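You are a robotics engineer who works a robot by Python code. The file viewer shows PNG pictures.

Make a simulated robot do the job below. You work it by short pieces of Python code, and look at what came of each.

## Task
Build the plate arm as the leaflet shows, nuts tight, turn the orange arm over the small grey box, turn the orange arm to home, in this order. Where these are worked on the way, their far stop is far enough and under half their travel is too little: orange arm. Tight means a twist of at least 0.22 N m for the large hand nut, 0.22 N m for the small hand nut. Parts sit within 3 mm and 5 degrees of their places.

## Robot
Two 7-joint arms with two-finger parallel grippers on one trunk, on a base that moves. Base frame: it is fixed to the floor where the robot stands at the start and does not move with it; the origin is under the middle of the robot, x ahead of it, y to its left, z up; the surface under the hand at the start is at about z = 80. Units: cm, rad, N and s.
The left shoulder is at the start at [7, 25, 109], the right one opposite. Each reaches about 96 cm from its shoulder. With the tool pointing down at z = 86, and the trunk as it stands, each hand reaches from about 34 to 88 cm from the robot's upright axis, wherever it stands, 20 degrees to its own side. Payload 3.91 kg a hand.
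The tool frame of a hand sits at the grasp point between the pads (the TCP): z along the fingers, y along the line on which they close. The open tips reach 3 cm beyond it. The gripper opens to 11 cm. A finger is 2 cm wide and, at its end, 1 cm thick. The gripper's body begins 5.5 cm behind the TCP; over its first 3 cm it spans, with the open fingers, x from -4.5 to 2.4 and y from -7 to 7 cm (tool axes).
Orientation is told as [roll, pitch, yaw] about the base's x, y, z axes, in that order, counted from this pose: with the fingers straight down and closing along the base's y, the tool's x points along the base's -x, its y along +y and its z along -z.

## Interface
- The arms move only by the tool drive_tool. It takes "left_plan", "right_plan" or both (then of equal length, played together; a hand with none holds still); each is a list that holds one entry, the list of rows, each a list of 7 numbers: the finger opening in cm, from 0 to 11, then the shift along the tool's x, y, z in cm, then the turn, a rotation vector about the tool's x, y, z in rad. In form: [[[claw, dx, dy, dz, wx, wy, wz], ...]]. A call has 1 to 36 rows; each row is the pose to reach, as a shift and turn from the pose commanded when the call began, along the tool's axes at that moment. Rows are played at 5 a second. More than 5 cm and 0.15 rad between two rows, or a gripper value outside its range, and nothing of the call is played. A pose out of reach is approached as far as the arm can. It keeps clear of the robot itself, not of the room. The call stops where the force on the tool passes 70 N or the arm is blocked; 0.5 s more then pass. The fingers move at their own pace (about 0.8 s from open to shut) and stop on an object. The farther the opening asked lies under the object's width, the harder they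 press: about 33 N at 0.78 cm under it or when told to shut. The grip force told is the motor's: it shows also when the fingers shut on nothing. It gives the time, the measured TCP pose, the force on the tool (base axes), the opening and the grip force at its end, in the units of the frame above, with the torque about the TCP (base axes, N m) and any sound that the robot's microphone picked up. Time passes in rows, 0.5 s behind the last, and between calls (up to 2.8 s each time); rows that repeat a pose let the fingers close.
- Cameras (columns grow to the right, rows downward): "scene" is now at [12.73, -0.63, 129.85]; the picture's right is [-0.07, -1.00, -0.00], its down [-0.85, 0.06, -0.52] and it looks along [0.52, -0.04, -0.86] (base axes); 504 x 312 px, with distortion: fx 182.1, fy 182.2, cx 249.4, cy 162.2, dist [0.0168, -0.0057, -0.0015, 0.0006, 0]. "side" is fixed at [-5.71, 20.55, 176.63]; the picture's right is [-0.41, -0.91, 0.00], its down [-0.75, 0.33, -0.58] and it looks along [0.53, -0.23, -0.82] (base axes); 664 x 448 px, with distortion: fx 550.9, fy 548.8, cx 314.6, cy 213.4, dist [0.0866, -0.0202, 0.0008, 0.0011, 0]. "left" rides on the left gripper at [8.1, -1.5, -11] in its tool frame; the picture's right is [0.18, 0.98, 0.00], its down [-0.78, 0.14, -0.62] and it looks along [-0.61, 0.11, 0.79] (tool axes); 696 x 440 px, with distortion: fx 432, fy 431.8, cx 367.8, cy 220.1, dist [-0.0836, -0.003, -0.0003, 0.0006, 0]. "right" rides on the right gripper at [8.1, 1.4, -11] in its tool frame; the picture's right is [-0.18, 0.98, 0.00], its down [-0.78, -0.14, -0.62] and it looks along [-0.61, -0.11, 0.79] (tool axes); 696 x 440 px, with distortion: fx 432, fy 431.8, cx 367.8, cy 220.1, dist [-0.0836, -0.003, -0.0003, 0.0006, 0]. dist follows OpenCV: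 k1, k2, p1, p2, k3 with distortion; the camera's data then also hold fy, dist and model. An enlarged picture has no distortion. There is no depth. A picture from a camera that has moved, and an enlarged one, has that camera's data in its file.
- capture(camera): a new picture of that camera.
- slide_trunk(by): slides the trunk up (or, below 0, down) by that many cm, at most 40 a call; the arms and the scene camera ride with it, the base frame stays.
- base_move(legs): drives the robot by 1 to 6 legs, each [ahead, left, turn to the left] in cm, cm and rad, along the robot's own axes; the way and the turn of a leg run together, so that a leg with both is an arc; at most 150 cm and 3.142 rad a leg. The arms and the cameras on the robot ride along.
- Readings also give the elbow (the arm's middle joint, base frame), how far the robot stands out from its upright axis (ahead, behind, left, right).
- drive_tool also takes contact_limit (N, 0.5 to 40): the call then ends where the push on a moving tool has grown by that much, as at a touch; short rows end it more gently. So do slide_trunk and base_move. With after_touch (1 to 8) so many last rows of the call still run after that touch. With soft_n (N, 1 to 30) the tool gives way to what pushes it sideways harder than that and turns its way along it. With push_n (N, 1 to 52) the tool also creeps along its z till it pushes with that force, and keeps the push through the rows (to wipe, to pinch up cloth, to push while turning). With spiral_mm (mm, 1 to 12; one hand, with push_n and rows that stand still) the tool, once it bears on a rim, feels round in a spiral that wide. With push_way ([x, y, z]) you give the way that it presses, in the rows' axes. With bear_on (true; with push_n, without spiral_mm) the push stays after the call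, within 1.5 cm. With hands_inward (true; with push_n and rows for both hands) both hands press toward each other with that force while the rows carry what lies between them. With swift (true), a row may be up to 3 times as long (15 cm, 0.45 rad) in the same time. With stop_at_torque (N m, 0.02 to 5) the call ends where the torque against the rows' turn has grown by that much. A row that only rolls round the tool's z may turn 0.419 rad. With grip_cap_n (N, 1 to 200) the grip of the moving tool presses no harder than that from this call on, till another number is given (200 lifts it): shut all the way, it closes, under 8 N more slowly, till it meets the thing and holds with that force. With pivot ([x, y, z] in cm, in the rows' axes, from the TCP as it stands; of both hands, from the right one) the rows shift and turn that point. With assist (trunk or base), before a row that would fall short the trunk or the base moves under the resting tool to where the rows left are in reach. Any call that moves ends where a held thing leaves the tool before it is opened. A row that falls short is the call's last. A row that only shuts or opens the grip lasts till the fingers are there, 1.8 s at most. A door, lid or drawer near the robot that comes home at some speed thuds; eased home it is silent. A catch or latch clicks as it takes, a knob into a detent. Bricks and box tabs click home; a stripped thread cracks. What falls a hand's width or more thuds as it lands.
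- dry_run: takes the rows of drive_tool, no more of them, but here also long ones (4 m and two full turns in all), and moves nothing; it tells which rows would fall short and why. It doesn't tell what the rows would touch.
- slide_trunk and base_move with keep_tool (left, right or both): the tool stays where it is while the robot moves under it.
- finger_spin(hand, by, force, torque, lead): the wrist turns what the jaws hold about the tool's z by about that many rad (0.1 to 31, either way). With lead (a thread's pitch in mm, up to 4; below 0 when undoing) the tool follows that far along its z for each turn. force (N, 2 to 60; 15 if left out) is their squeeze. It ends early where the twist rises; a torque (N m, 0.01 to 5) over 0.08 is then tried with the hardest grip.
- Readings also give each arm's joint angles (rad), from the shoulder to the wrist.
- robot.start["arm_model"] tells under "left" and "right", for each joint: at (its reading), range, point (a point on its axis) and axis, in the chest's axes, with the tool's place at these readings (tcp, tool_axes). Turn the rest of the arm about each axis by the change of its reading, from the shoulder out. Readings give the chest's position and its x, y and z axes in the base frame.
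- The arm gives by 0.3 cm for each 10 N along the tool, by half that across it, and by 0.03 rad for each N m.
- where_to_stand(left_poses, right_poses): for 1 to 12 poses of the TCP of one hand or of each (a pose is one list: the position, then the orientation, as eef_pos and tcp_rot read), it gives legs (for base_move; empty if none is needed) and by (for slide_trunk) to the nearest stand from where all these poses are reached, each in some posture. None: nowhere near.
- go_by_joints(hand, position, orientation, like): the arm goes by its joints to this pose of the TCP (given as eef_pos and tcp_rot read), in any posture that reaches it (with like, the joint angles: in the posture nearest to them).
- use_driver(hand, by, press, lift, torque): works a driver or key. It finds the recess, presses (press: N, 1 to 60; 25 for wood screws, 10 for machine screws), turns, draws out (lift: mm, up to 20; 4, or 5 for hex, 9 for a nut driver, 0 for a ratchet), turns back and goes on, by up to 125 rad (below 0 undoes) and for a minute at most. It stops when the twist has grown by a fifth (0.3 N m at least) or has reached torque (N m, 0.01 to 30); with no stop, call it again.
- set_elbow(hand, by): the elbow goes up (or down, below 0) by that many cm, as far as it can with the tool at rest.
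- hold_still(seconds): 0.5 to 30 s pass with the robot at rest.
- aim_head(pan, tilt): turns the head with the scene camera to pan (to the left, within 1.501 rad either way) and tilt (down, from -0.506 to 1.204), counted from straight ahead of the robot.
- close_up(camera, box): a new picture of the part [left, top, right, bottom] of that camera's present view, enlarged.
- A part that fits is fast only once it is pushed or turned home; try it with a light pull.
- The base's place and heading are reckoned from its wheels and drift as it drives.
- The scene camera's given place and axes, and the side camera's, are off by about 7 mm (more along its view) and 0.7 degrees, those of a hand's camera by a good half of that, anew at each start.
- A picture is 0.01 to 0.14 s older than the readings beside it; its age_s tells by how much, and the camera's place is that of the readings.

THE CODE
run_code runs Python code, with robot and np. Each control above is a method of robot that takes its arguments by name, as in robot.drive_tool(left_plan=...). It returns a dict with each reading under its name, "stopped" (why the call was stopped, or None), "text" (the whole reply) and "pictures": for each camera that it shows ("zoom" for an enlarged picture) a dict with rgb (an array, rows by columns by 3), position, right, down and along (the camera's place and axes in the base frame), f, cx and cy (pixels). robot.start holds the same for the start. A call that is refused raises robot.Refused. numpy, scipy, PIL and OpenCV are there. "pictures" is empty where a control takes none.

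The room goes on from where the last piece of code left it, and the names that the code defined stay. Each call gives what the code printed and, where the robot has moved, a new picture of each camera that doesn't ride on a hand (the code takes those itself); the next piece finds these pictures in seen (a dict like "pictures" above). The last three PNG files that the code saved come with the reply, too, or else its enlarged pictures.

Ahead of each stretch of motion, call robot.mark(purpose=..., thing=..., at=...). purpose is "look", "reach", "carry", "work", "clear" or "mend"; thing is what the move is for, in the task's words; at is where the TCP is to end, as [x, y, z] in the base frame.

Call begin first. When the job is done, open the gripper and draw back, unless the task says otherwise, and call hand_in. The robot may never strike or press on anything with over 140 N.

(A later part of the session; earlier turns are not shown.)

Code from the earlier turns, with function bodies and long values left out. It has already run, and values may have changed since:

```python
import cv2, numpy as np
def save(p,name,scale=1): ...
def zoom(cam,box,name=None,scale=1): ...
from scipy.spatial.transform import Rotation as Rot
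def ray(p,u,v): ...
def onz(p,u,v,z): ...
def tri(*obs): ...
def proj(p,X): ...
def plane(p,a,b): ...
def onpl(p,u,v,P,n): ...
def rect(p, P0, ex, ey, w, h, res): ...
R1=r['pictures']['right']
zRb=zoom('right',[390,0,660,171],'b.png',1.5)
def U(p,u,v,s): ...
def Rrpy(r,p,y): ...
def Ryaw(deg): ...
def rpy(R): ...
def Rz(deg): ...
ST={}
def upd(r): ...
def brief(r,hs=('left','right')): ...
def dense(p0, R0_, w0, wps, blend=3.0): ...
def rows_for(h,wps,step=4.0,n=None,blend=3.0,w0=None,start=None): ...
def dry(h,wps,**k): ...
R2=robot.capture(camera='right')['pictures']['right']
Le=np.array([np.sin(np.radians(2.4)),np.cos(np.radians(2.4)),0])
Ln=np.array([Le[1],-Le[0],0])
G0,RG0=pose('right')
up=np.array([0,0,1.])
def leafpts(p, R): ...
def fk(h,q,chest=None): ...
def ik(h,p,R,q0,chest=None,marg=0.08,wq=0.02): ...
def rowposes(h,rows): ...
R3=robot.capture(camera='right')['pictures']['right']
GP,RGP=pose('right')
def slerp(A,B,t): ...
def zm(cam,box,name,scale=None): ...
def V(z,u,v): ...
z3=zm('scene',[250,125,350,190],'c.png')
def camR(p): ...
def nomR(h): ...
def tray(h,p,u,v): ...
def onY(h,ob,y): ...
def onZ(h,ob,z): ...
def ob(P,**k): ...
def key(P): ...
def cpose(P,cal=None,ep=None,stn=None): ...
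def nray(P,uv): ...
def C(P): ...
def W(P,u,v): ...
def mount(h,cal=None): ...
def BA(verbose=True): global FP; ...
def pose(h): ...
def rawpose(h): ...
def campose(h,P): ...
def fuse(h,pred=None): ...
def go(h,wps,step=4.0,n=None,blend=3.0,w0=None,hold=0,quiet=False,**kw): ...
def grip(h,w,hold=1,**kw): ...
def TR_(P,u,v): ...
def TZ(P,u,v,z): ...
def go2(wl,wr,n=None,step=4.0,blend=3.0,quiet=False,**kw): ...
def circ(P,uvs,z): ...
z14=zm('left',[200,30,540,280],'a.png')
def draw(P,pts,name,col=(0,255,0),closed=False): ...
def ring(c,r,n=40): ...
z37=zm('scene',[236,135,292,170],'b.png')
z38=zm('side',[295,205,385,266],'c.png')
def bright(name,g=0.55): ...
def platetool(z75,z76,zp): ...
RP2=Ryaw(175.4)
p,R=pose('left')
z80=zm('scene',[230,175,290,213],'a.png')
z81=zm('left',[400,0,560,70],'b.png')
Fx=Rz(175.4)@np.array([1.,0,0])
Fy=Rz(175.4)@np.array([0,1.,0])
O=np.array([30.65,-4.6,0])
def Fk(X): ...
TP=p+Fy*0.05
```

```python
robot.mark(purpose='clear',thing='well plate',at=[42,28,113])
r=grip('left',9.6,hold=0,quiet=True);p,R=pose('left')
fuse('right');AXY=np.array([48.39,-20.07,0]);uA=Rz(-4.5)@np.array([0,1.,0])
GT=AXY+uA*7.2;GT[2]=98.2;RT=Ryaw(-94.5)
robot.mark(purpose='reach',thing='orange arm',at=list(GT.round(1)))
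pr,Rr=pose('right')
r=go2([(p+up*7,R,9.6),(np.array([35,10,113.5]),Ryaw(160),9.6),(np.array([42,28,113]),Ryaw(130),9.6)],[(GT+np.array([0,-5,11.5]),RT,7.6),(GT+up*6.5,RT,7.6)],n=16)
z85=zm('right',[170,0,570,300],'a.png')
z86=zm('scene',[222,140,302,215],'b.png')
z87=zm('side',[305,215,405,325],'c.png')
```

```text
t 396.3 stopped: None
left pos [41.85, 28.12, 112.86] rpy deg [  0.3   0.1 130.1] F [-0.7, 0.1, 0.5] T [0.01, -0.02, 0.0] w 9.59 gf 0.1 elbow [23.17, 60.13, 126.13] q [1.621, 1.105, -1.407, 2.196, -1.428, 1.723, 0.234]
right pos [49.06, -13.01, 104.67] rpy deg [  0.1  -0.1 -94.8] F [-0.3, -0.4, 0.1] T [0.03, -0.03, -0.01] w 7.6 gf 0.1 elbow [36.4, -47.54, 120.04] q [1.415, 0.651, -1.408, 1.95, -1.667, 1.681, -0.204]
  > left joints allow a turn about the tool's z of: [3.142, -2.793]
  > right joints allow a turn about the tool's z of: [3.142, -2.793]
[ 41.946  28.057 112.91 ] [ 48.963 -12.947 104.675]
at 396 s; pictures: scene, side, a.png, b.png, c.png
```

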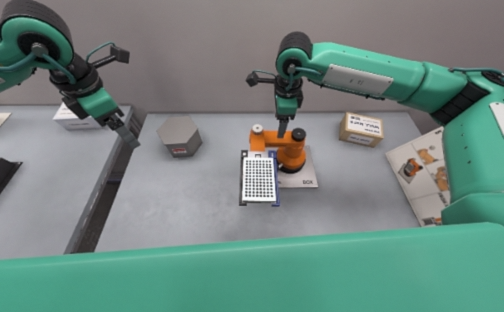

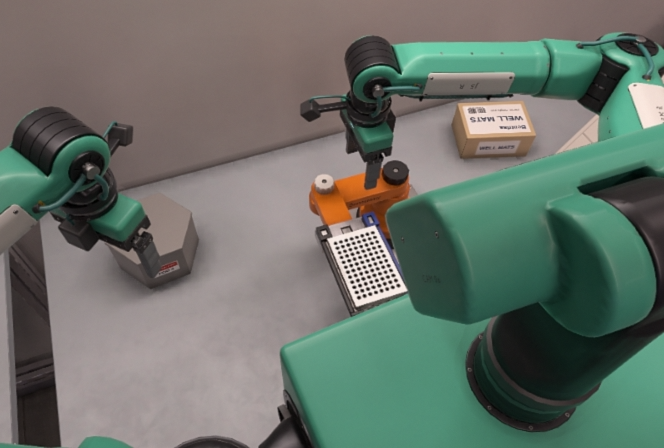

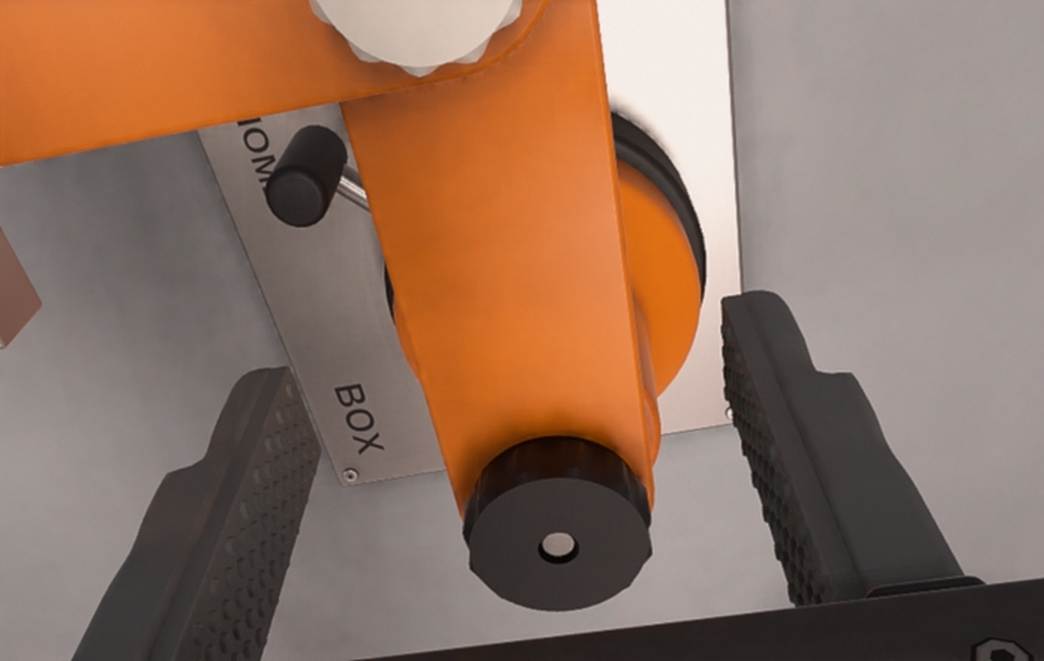

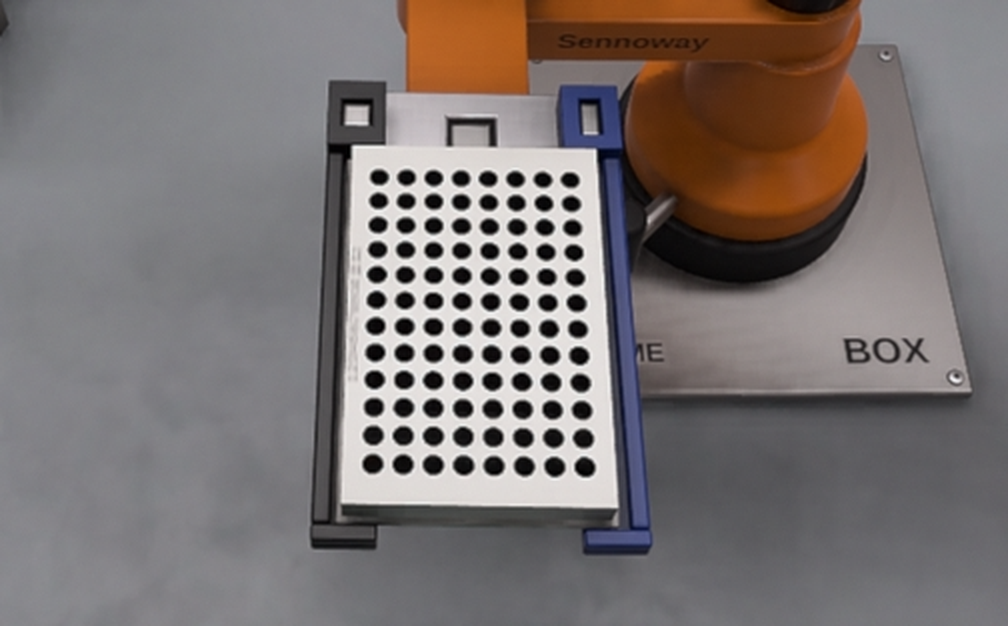

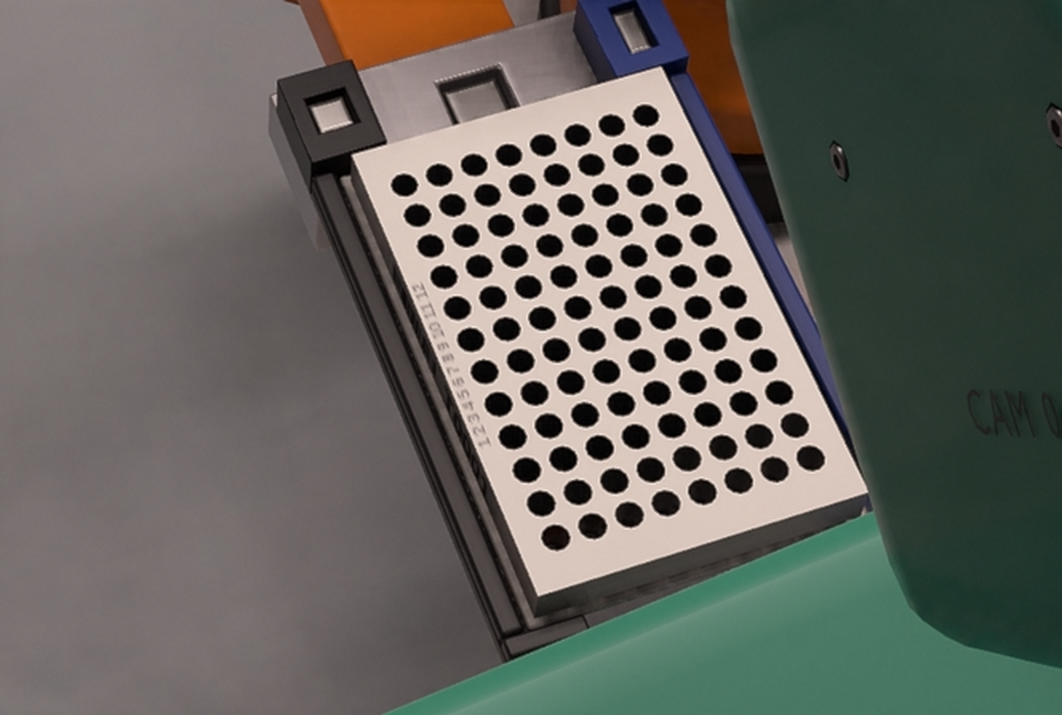

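```python
print(np.array([tri(W(z86,*a),W(z87,*b))[0] for a,b in [((353,146),(353,156)),((598,149),(661,66)),((617,509),(867,492)),((341,504),(538,597)),((357,112),(331,116)),((590,118),(633,32))]]))
p,R=pose('right')
E_=np.array([TZ(z85,*uv,p[2]-96.7) for uv in [(342,103),(463,520),(603,60),(645,440)]]);print(E_,np.degrees(np.arctan2(*(E_[0]-E_[1])[1::-1])),np.degrees(np.arctan2(*(E_[2]-E_[3])[1::-1])))
axt=TZ(z85,558,543,p[2]-98.5);print('axis in tool',axt,p+R@axt)
```

```text
[[ 37.193  -1.086 103.068]
 [ 36.738  -9.289 102.705]
 [ 24.296  -8.088 102.785]
 [ 25.002  -0.039 102.77 ]
 [ 38.922  -1.298 102.404]
 [ 38.069  -9.213 102.533]]
[[ 3.865 -2.79   7.975]
 [-7.405 -2.718  7.975]
 [ 3.746  2.53   7.975]
 [-5.566  2.511  7.975]] -0.3658805987698081 0.11445561697405476
axis in tool [-7.115 -0.061  6.175] [ 48.333 -20.041  98.508]
at 396 s; pictures: none, as the robot has not moved
```

```python
GT=p+R@np.array([0,-0.1,0]);GT[2]=98.2;RT=Ryaw(np.degrees(rpy(R))[2]+0.1)
r=go('right',[(GT+up*3.6,RT,7.4)],n=3,quiet=True)
r=go('right',[(GT,RT,7.2)],n=7,contact_limit=5)
assert r['stopped'] is None
r=grip('right',0)
AXY=np.array([48.36,-20.05,0])
def arc(h,deg,n):
    p0,R0_=pose(h);a=min(2.5/n,0.5);u=np.linspace(0,1,n+1)[1:];v=1/(1-a)
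    f=np.where(u<a,v*u*u/(2*a),np.where(u>1-a,1-v*(1-u)**2/(2*a),v*(u-a/2)));rows=[]
    c=AXY+up*p0[2]
    for ff in f:
        M=Rz(deg*ff);rows.append([0.]+list(map(float,R0_.T@(c+M@(p0-c)-p0)))+list(map(float,Rot.from_matrix(R0_.T@M@R0_).as_rotvec())))
    return rows
PH,RH=pose('right')
rows=arc('right',96,24);print(robot.dry_run(right_plan=[rows])['text'])
```

```text
t 399.5 stopped: None
right pos [49.08, -12.9, 98.21] rpy deg [ -0.3   0.1 -94.7] F [0.1, 0.9, 0.1] T [-0.02, -0.02, 0.0] w 7.22 gf 0.1 elbow [35.63, -47.52, 116.8] q [1.323, 0.651, -1.464, 1.927, -1.772, 1.597, -0.227]
  > right joints allow a turn about the tool's z of: [3.316, -2.793]
  target [ 48.863 -12.939  98.2  ] cam [ 49.001 -12.882  98.14 ] est [ 48.952 -12.915  98.187]
t 400.5 stopped: None
right pos [48.95, -12.95, 98.02] rpy deg [  0.2  -0.2 -94.6] F [0.6, -1.8, -0.8] T [0.03, -0.04, -0.01] w 5.38 gf 33.1 elbow [35.36, -47.98, 116.73] q [1.321, 0.651, -1.466, 1.932, -1.78, 1.593, -0.223]
  > left_mean force: [0.06, 0.1, -0.27]
  > right_mean force: [-0.38, -0.82, -0.22]
  > right joints allow a turn about the tool's z of: [3.316, -2.793]
  target [ 48.952 -12.915  98.187] cam [ 48.946 -12.972  98.112] est [ 48.95  -12.938  98.127]
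every row is in reach
at 401 s; pictures: scene, side
```

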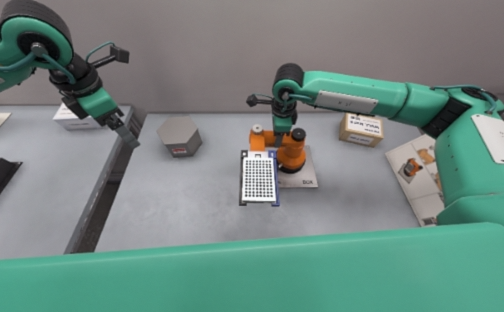

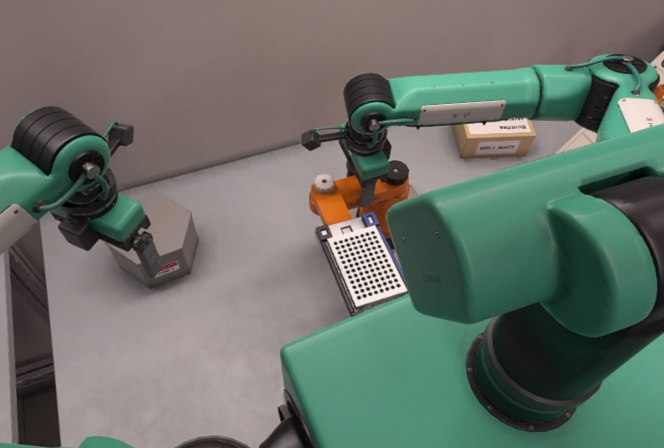

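```python
robot.mark(purpose='work',thing='orange arm',at=[41.2,-19.5,98.1])
r=upd(robot.drive_tool(right_plan=[rows],contact_limit=12,stop_at_torque=0.7));brief(r,('right',));fuse('right')
print('turned',np.degrees(Rot.from_matrix(pose('right')[1]@RH.T).as_rotvec()))
z88=zm('scene',[240,120,380,220],'a.png')
z89=zm('right',[0,0,696,440],'b.png')
```

```text
t 406.2 stopped: stopped in row 24 (right hand): the torque grew by the amount asked; the commanded pose is now the measured one
right pos [41.28, -19.84, 98.17] rpy deg [ 0.2 -0.1 -1.6] F [1.0, 1.5, 0.2] T [-0.01, -0.01, 0.01] w 5.38 gf 32.8 elbow [29.37, -54.96, 119.66] q [1.372, 0.901, -1.571, 2.204, -1.768, 1.513, -1.805]
  > right joints allow a turn about the tool's z of: [4.887, -1.222]
  > heard: click
  > stopped in row 24 (right hand): the torque grew by the amount asked; the commanded pose is now the measured one
turned [ 0.044 -0.173 92.977]
at 406 s; pictures: scene, side, a.png, b.png
```

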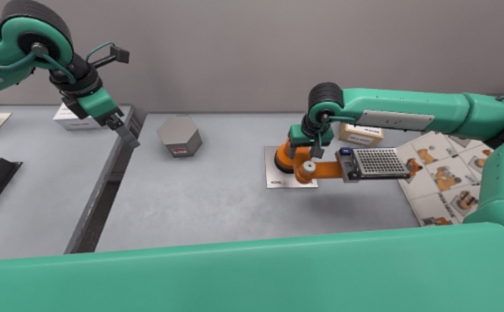

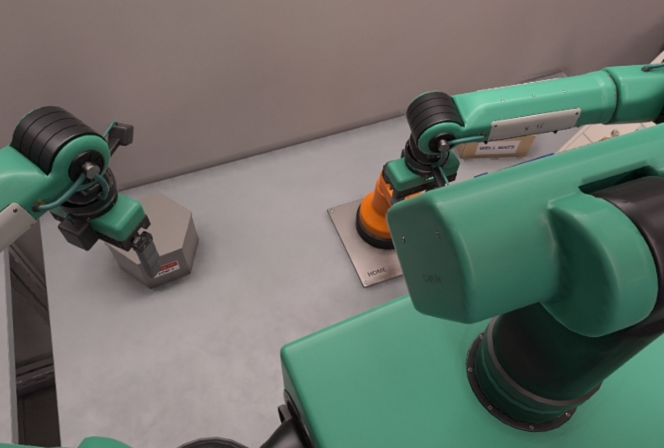

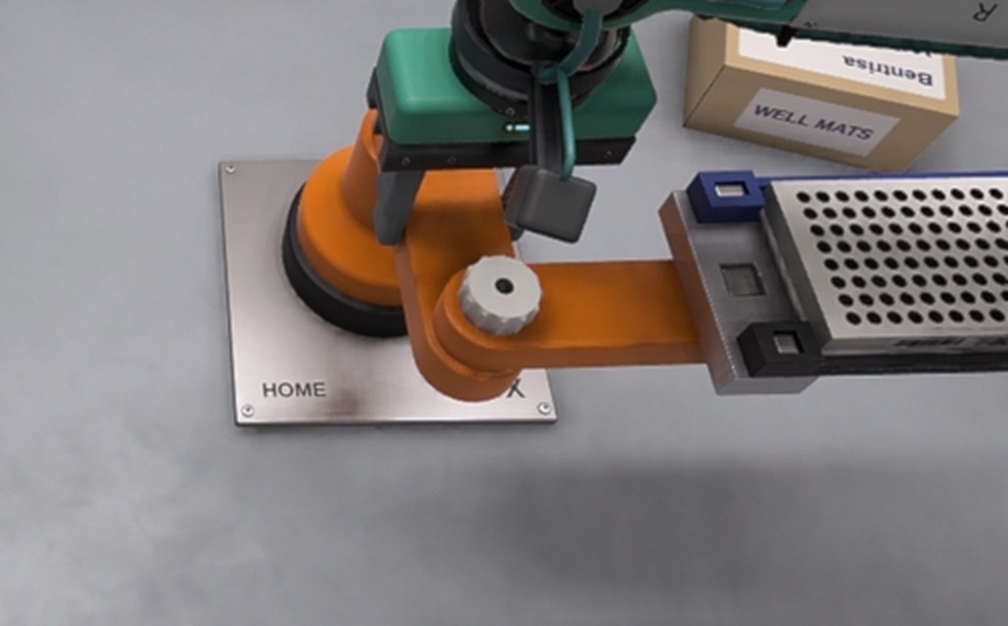

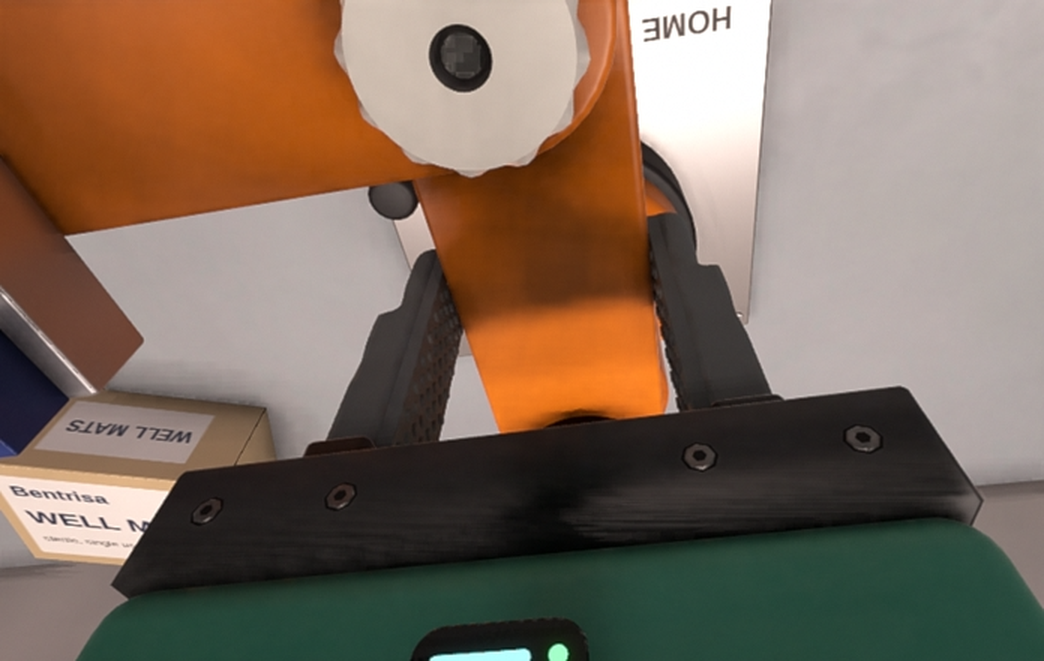

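```python
robot.mark(purpose='work',thing='orange arm',at=list(PH.round(1)))
rows=arc('right',-92.6,24);d=robot.dry_run(right_plan=[rows]);print(d['text'])
r=upd(robot.drive_tool(right_plan=[rows],contact_limit=12,stop_at_torque=0.7));brief(r,('right',));fuse('right')
print('from home',np.degrees(Rot.from_matrix(pose('right')[1]@RH.T).as_rotvec()))
z90=zm('scene',[222,140,302,215],'a.png')
z91=zm('side',[305,215,405,325],'b.png')
```

```text
every row is in reach
t 411.8 stopped: stopped in row 24 (right hand): the torque grew by the amount asked; the commanded pose is now the measured one
right pos [48.8, -12.98, 98.1] rpy deg [  0.3  -0.2 -92.7] F [-0.1, 1.7, 1.5] T [-0.02, -0.03, -0.05] w 5.38 gf 32.7 elbow [35.36, -47.66, 116.47] q [1.312, 0.653, -1.461, 1.937, -1.787, 1.597, -0.253]
  > right joints allow a turn about the tool's z of: [3.316, -2.618]
  > heard: click
  > stopped in row 24 (right hand): the torque grew by the amount asked; the commanded pose is now the measured one
from home [-0.153 -0.17   1.858]
at 412 s; pictures: scene, side, a.png, b.png
```

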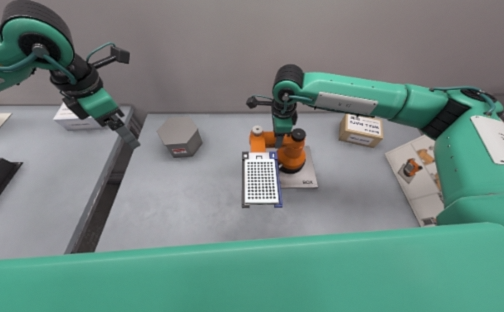

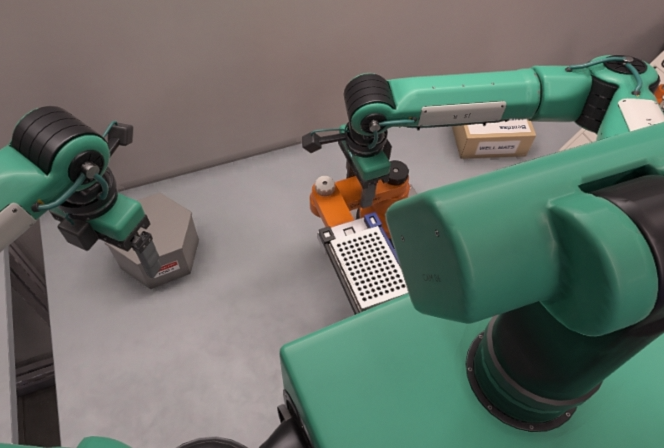

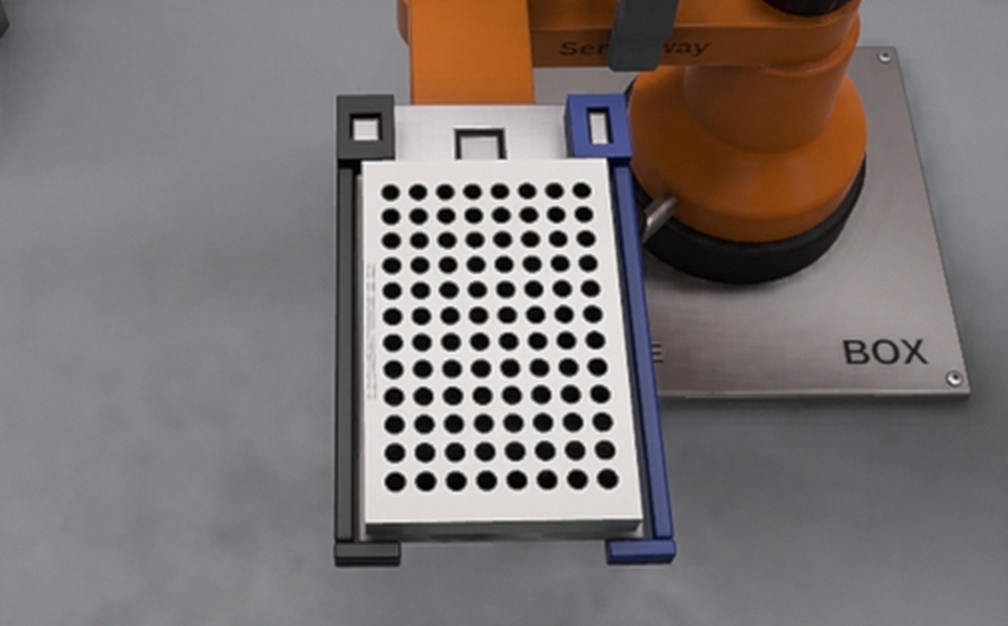

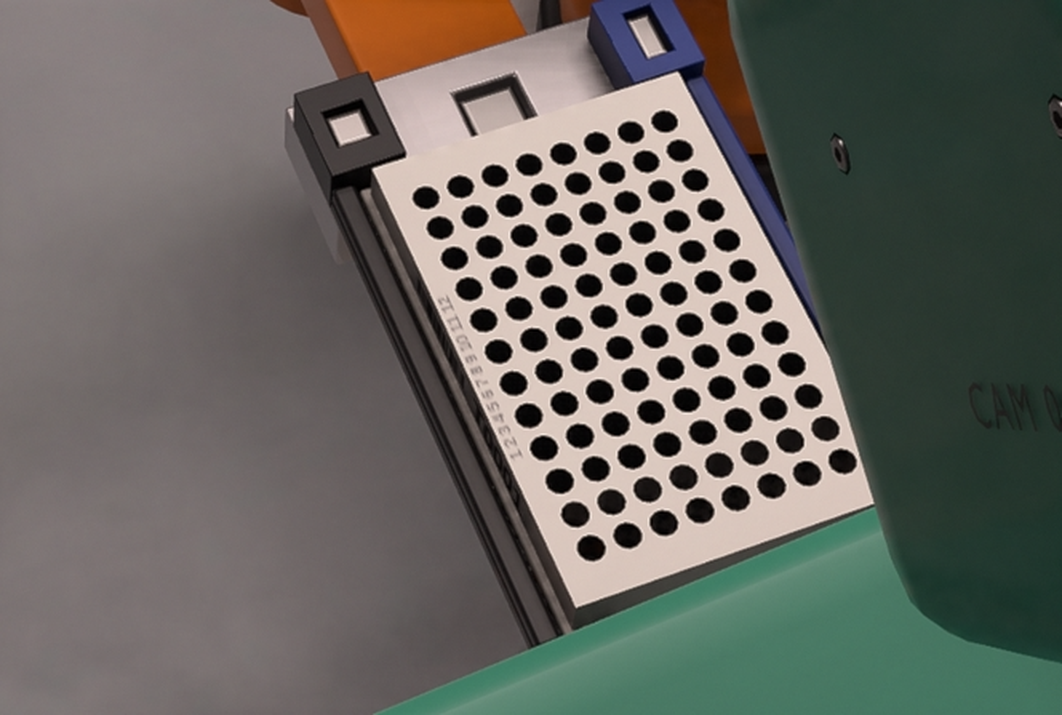

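```python
z92=zm('right',[170,60,370,200],'a.png')
print('start knob',tri(W(z3,275,391),W(zRb,881,371)))
K0=tri(W(z3,275,391),W(zRb,881,371))[0]
def kang(X): d=X[:2]-AXY[:2];return round(float(np.degrees(np.arctan2(d[1],d[0]))),2),round(float(np.linalg.norm(d)),2)
print('start',kang(K0),kang(onz(*W(z3,275,391),K0[2])),'during nut 1',kang(onz(*W(z14,769,269),K0[2])),'after nut 2',kang(tri(W(z37,720,553),W(z38,903,404))[0]),kang(onz(*W(z37,720,553),K0[2])),'before turn',kang(onz(*W(z85,297,198),K0[2])))
```

```text
start knob (array([ 42.144, -12.869,  88.349]), array([0., 0.]))
start (130.88, 9.5) (130.88, 9.5) during nut 1 (131.59, 9.52) after nut 2 (131.37, 9.54) (130.63, 9.33) before turn (132.26, 9.49)
at 412 s; pictures: a.png
```

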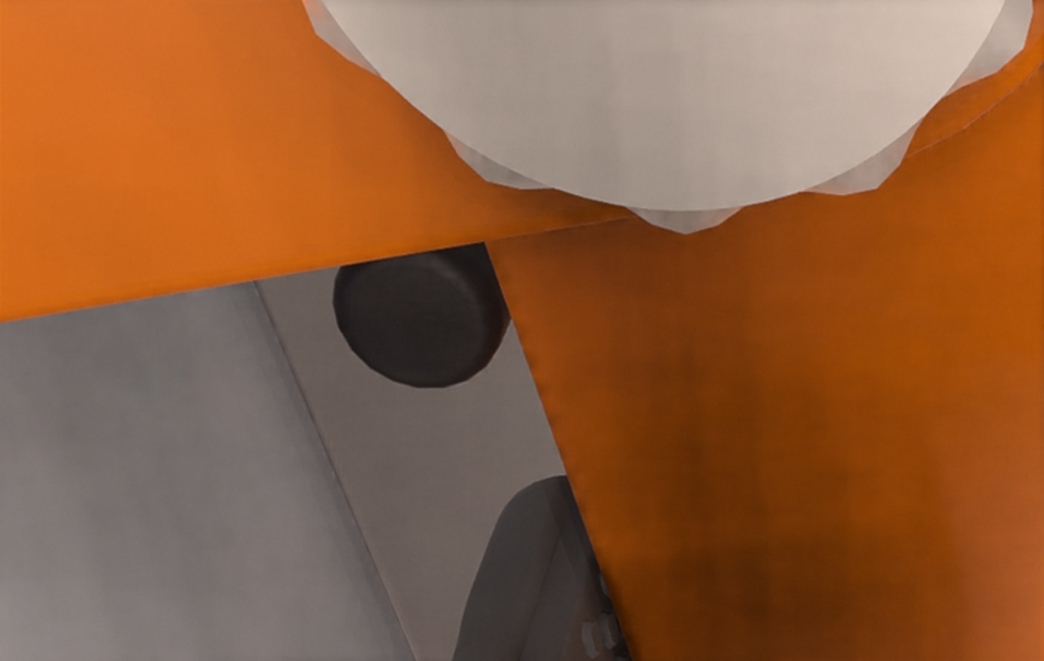

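```python
print('now',kang(onz(*W(z92,413,309),K0[2])),kang(onz(*W(z92,417,305),K0[2])))
for z_ in (z90,z86): pass
a=onz(*W(z90,365,129),102.4);b=onz(*W(z86,357,112),102.4);print(kang(a),kang(b))
z93=zm('side',[350,215,400,265],'a.png');bright('a.png',0.7)
z94=zm('scene',[262,145,302,175],'b.png');bright('b.png',0.7)
```

```text
now (131.42, 9.52) (130.98, 9.51)
(118.25, 21.01) (116.48, 20.93)
at 412 s; pictures: a.png, b.png
```

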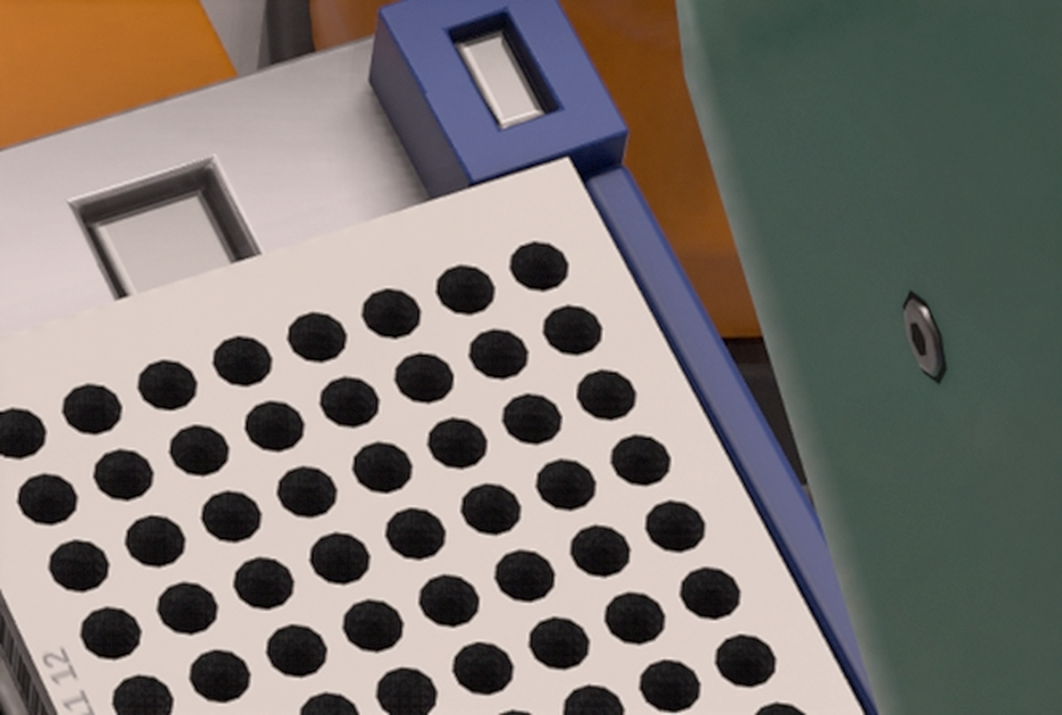

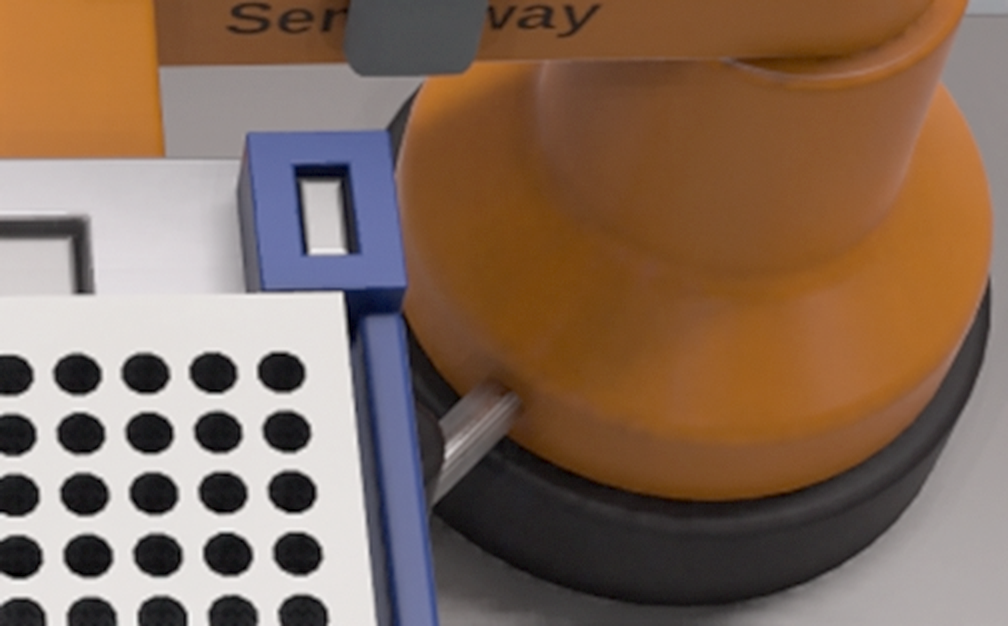

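```python
print(pose('right'), pose('left'))
print(GP, RGP, G0, RG0)
from PIL import Image
a=robot.capture(camera='side'); b=robot.capture(camera='scene')
Image.fromarray(a['pictures']['side']['rgb']).resize((1328,896),Image.LANCZOS).save('a.png')
Image.fromarray(b['pictures']['scene']['rgb']).resize((1260,780),Image.LANCZOS).save('b.png')
print(a['text'])
```

```text
(array([ 48.74 , -12.949,  98.095]), array([[ 0.047,  0.999,  0.004],
       [ 0.999, -0.047, -0.003],
       [-0.003,  0.004, -1.   ]])) (array([ 41.946,  28.057, 112.91 ]), array([[ 0.643, -0.765, -0.001],
       [-0.765, -0.643, -0.002],
       [ 0.001,  0.003, -1.   ]]))
[ 28.16 -75.08 104.91] [[ 0.999 -0.038  0.024]
 [-0.045 -0.866  0.499]
 [ 0.002 -0.499 -0.866]] [ 27.68 -14.99 104.9 ] [[ 0.045  0.867 -0.497]
 [ 0.999 -0.037  0.026]
 [ 0.004 -0.498 -0.867]]
taken
at 412 s; pictures: a.png, b.png
```

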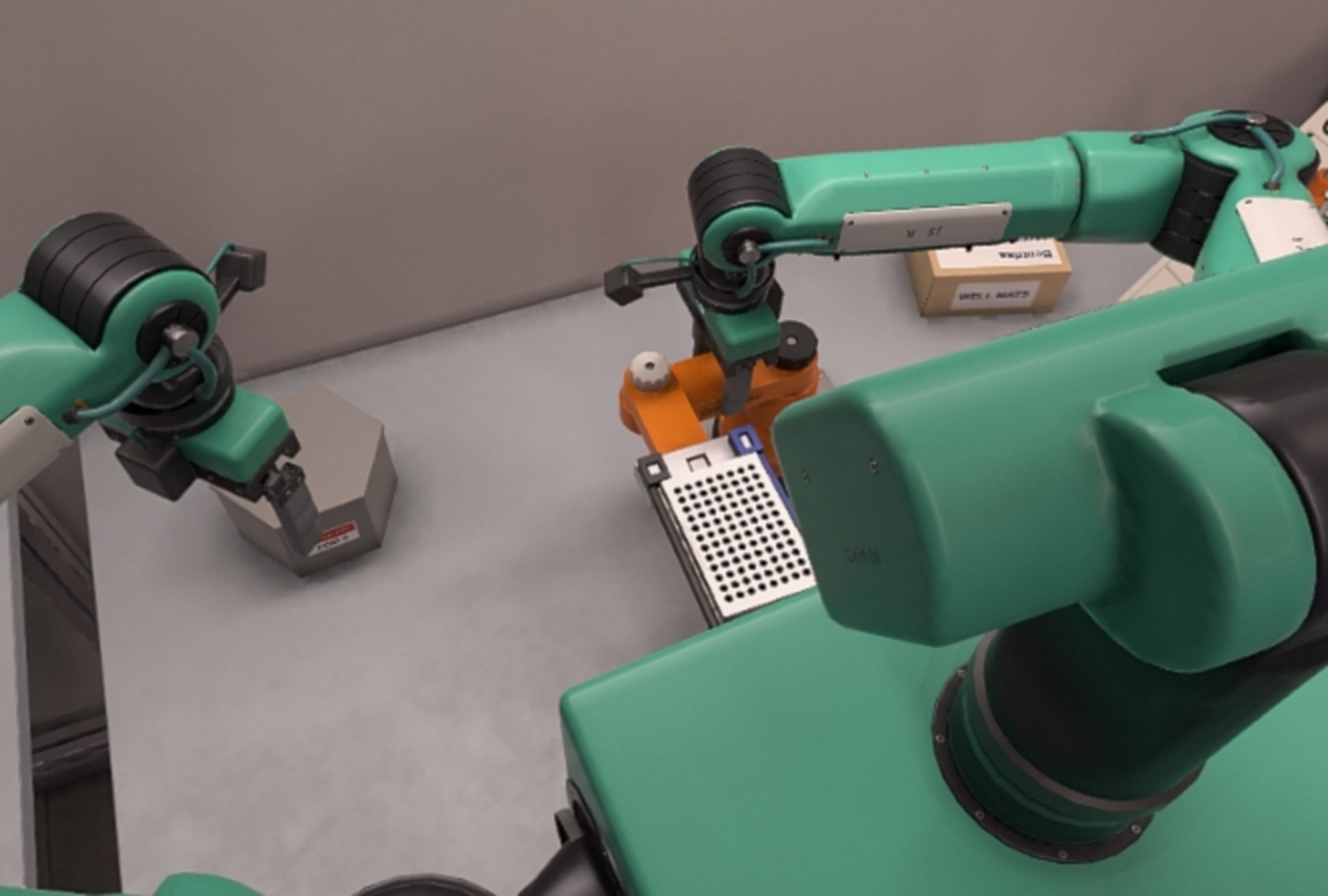

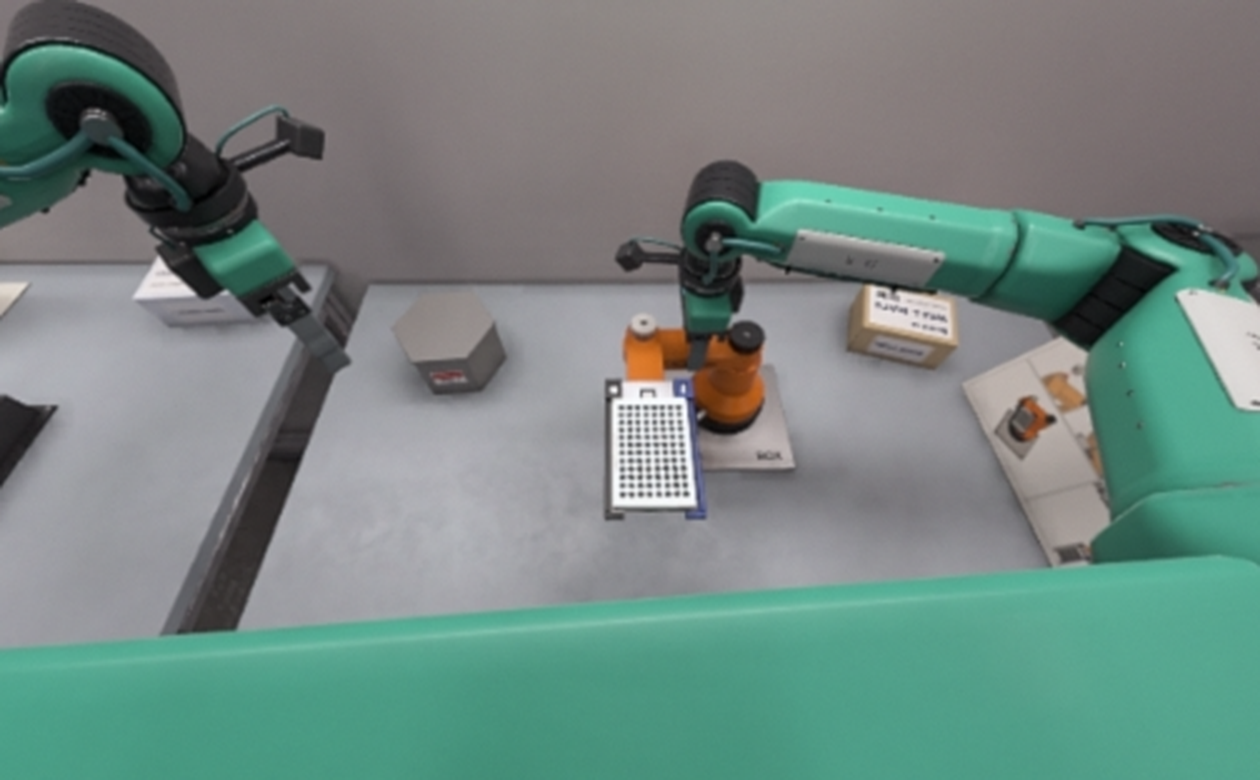

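```python
L=[]
for k,v in list(globals().items()):
    if isinstance(v,dict):
        if 'rgb' in v: L.append((k,v.get('cam'),v['rgb'].shape[:2],np.round(v['position'],0).tolist(),np.round(v['along'],2).tolist(),round(v['f'])))
        elif any(isinstance(x,dict) and 'rgb' in x for x in v.values()): print('DICT',k,list(v.keys())[:8])
for l in L: print(l)
print(Le,Ln)
print({k:v for k,v in ST.items() if k not in('arm_model',)})
```

```text
1239)
('z35', 'scene', (313, 504), [9.0, -0.0, 146.0], [0.52, -0.04, -0.86], 816)
('z36', 'left', (441, 696), [35.0, 5.0, 100.0], [0.11, 0.6, -0.79], 807)
('z37', 'scene', (313, 504), [9.0, -1.0, 146.0], [0.52, -0.04, -0.86], 1627)
('z38', 'side', (447, 664), [-6.0, 21.0, 177.0], [0.53, -0.23, -0.82], 4027)
('z39', 'left', (441, 696), [35.0, 5.0, 94.0], [0.12, 0.6, -0.79], 776)
('z40', 'left', (441, 696), [39.0, -14.0, 120.0], [-0.06, 0.61, -0.79], 611)
('z41', 'scene', (313, 504), [9.0, -1.0, 146.0], [0.52, -0.04, -0.86], 1141)
('z42', 'side', (447, 664), [-6.0, 21.0, 177.0], [0.53, -0.23, -0.82], 2698)
('z43', 'left', (441, 696), [39.0, -13.0, 114.0], [-0.05, 0.61, -0.79], 776)
('z44', 'scene', (313, 504), [9.0, -1.0, 146.0], [0.52, -0.04, -0.85], 1139)
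('z45', 'left', (441, 696), [39.0, -13.0, 114.0], [-0.05, 0.61, -0.79], 1577)
('z46', 'side', (447, 664), [-6.0, 21.0, 177.0], [0.53, -0.23, -0.82], 4027)
('z47', 'left', (441, 696), [39.0, -13.0, 113.0], [-0.05, 0.61, -0.79], 1577)
('z48', 'left', (441, 696), [39.0, -13.0, 113.0], [-0.05, 0.61, -0.79], 776)
('z49', 'left', (441, 696), [46.0, 40.0, 100.0], [0.61, -0.02, -0.79], 713)
('z50', 'scene', (313, 504), [9.0, -1.0, 145.0], [0.52, -0.04, -0.86], 1423)
('z51', 'side', (447, 664), [-6.0, 21.0, 177.0], [0.53, -0.23, -0.82], 4027)
('z52', 'scene', (313, 504), [9.0, -1.0, 145.0], [0.52, -0.04, -0.86], 2283)
('z53', 'left', (441, 696), [46.0, 40.0, 100.0], [0.61, -0.02, -0.79], 1693)
('z54', 'left', (441, 696), [46.0, 40.0, 94.0], [0.61, -0.01, -0.79], 1576)
('z55', 'left', (441, 696), [47.0, -0.0, 121.0], [-0.61, -0.06, -0.79], 887)
('z56', 'scene', (313, 504), [9.0, -1.0, 146.0], [0.52, -0.04, -0.86], 814)
('z57', 'left', (441, 696), [47.0, -0.0, 115.0], [-0.61, -0.06, -0.79], 1576)
('z58', 'scene', (313, 504), [9.0, -1.0, 146.0], [0.52, -0.04, -0.85], 670)
('zw', 'scene', (313, 504), [9.0, -1.0, 146.0], [0.52, -0.04, -0.85], 408)
('zw2', 'side', (447, 664), [-6.0, 21.0, 177.0], [0.53, -0.23, -0.82], 1012)
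('zw3', 'side', (447, 664), [-6.0, 21.0, 177.0], [0.53, -0.23, -0.82], 2251)
('Sw', None, (312, 504), [2.0, -1.0, 130.0], [0.52, -0.04, -0.86], 182)
('z59', 'left', (441, 696), [71.0, 24.0, 102.0], [0.09, -0.6, -0.79], 606)
('z60', 'scene', (313, 504), [9.0, -1.0, 145.0], [0.52, -0.04, -0.86], 953)
('z61', 'side', (447, 664), [-6.0, 21.0, 177.0], [0.53, -0.23, -0.82], 2274)
('z62', 'left', (441, 696), [71.0, 24.0, 94.0], [0.1, -0.61, -0.78], 714)
('z63', 'left', (441, 696), [70.0, 22.0, 94.0], [0.09, -0.61, -0.78], 1257)
('z64', 'scene', (313, 504), [9.0, -1.0, 145.0], [0.52, -0.04, -0.86], 1020)
('z65', 'left', (441, 696), [46.0, -9.0, 121.0], [-0.61, -0.06, -0.79], 840)
('z66', 'scene', (313, 504), [9.0, -1.0, 145.0], [0.52, -0.04, -0.86], 600)
('z67', 'left', (441, 696), [46.0, -8.0, 115.0], [-0.61, -0.06, -0.79], 1576)
('z68', 'scene', (313, 504), [9.0, -1.0, 145.0], [0.52, -0.04, -0.85], 670)
('z69', 'scene', (313, 504), [9.0, -1.0, 145.0], [0.52, -0.04, -0.86], 1141)
('z70', 'left', (441, 696), [46.0, -8.0, 116.0], [-0.61, -0.06, -0.79], 3155)
('z71', 'scene', (313, 504), [9.0, -1.0, 145.0], [0.52, -0.04, -0.86], 2283)
('z72', 'left', (441, 696), [27.0, 12.0, 100.0], [-0.02, 0.61, -0.79], 580)
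('z73', 'scene', (313, 504), [9.0, -1.0, 146.0], [0.52, -0.04, -0.85], 760)
('z74', 'left', (441, 696), [27.0, 12.0, 100.0], [-0.02, 0.61, -0.79], 385)
('zq', 'scene', (313, 504), [9.0, -1.0, 146.0], [0.52, -0.04, -0.85], 1639)
('zq2', 'side', (447, 664), [-6.0, 21.0, 177.0], [0.53, -0.23, -0.82], 3702)
('zq3', 'scene', (313, 504), [9.0, -1.0, 146.0], [0.52, -0.04, -0.85], 1147)
('z75', 'left', (441, 696), [27.0, 12.0, 95.0], [-0.02, 0.62, -0.79], 385)
('z76', 'left', (441, 696), [27.0, 12.0, 95.0], [-0.02, 0.62, -0.79], 734)
('z77', 'left', (441, 696), [39.0, -4.0, 120.0], [-0.61, -0.07, -0.79], 385)
('z78', 'scene', (313, 504), [9.0, -1.0, 145.0], [0.52, -0.04, -0.86], 633)
('z79', 'side', (447, 664), [-6.0, 21.0, 177.0], [0.53, -0.23, -0.82], 1971)
('z80', 'scene', (313, 504), [9.0, -1.0, 145.0], [0.52, -0.04, -0.86], 1497)
('z81', 'left', (441, 696), [39.0, -4.0, 120.0], [-0.61, -0.07, -0.79], 1791)
('z82', 'scene', (313, 504), [9.0, -1.0, 145.0], [0.52, -0.04, -0.86], 1074)
('z83', 'left', (441, 696), [39.0, -4.0, 116.0], [-0.61, -0.06, -0.79], 1047)
('z84', 'side', (447, 664), [-6.0, 21.0, 177.0], [0.53, -0.23, -0.82], 2239)
('z85', 'right', (441, 696), [51.0, -5.0, 116.0], [-0.16, -0.6, -0.79], 610)
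('z86', 'scene', (313, 504), [9.0, -0.0, 146.0], [0.52, -0.04, -0.86], 760)
('z87', 'side', (447, 664), [-6.0, 21.0, 177.0], [0.53, -0.23, -0.82], 2239)
('z88', 'scene', (313, 504), [9.0, -0.0, 146.0], [0.52, -0.04, -0.86], 570)
('z89', 'right', (441, 696), [33.0, -18.0, 109.0], [0.6, -0.12, -0.79], 385)
('z90', 'scene', (313, 504), [9.0, -0.0, 146.0], [0.52, -0.04, -0.86], 760)
('z91', 'side', (447, 664), [-6.0, 21.0, 177.0], [0.53, -0.23, -0.82], 2239)
('z92', 'right', (441, 696), [50.0, -5.0, 109.0], [-0.14, -0.6, -0.79], 1310)
('z93', 'side', (447, 664), [-6.0, 21.0, 177.0], [0.53, -0.23, -0.82], 4909)
('z94', 'scene', (313, 504), [9.0, -0.0, 146.0], [0.52, -0.04, -0.86], 1895)
[0.042 0.999 0.   ] [ 0.999 -0.042  0.   ]
{'stopped': 'stopped in row 24 (right hand): the torque grew by the amount asked; the commanded pose is now the measured one', 'taken': '', 'left_eef_pos': [41.85, 28.27, 112.98], 'left_tcp_rot': [0.005, 0.002, 2.271], 'right_eef_pos': [48.8, -12.98, 98.1], 'right_tcp_rot': [0.005, -0.003, -1.618], 'time': 411.8, 'left_wrist_force': [-0.5, -0.2, -0.6], 'left_wrist_torque': [0.0, 0.01, -0.01], 'left_width': 9.59, 'left_gripper_force': 0.0, 'left_joint angles': [1.656, 1.108, -1.45, 2.196, -1.422, 1.703, 0.229], 'left_elbow': [23.02, 60.08, 126.89], 'right_wrist_force': [-0.1, 1.7, 1.5], 'right_wrist_torque': [-0.02, -0.03, -0.05], 'right_width': 5.38, 'right_gripper_force': 32.7, 'right_joint angles': [1.312, 0.653, -1.461, 1.937, -1.787, 1.597, -0.253], 'right_elbow': [35.36, -47.66, 116.47], "right joints allow a turn about the tool's z of": [3.316, -2.618], 'trunk travel left (down, up)': [-68.5, 25.5], 'robot x, y, heading': [-3.54, -0.52, -0.001], 'stands out': [57.9, 29.0, 67.3, 54.8], 'chest position': [-3.06, 0.03, 124.92], 'chest axes': [[1.0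, -0.0005, -0.0035], [0.0005, 1.0, -0.0008], [0.0035, 0.0008, 1.0]], 'head pan, tilt': [-0.072, 1.023], 'left_mean force': [0.06, 0.1, -0.27], 'right_mean force': [-0.38, -0.82, -0.22], 'stopped in row 5 (right hand)': "the force on the tool changed by as much as was asked; the commanded pose now lies on the row's line, as far along as the tool got", 'stopped in row 13 (right hand)': "the force on the tool changed by as much as was asked; the commanded pose now lies on the row's line, as far along as the tool got", "left joints allow a turn about the tool's z of": [3.142, -2.793], 'stopped in row 4 (left hand)': "the force on the tool changed by as much as was asked; the commanded pose now lies on the row's line, as far along as the tool got", 'fingers rolled': 6.528, 'strokes': 5, 'stopped in row 10 (left hand)': "the force on the tool changed by as much as was asked; the commanded pose now lies on the row's line, as far along as the tool got", 'stopped in row 9 (right hand)': "the force on the tool changed by as much as was asked; the commanded pose now lies on the row's line, as far along as the tool got", 'stopped in row 7 (left hand)': "the force on the tool changed by as much as was asked; the commanded pose now lies on the row's line, as far along as the tool got", 'heard': 'click', 'stopped in row 6 (left hand)': "the force on the tool changed by as much as was asked; the commanded pose now lies on the row's line, as far along as the tool got", 'stopped in row 9 (left hand)': "the force on the tool changed by as much as was asked; the commanded pose now lies on the row's line, as far along as the tool got", 'stopped in row 24 (right hand)': 'the torque grew by the amount asked; the commanded pose is now the measured one'}
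at 412 s; pictures: none, as the robot has not moved
```

```python
def show(P,name,s=1.8):
    im=Image.fromarray(np.asarray(P['rgb']).astype('uint8'));im.resize((int(im.width*s),int(im.height*s)),Image.LANCZOS).save(name)
show(R2,'a.png');show(R3,'b.png');show(R1,'c.png')
```

```text
at 412 s; pictures: a.png, b.png, c.png
```

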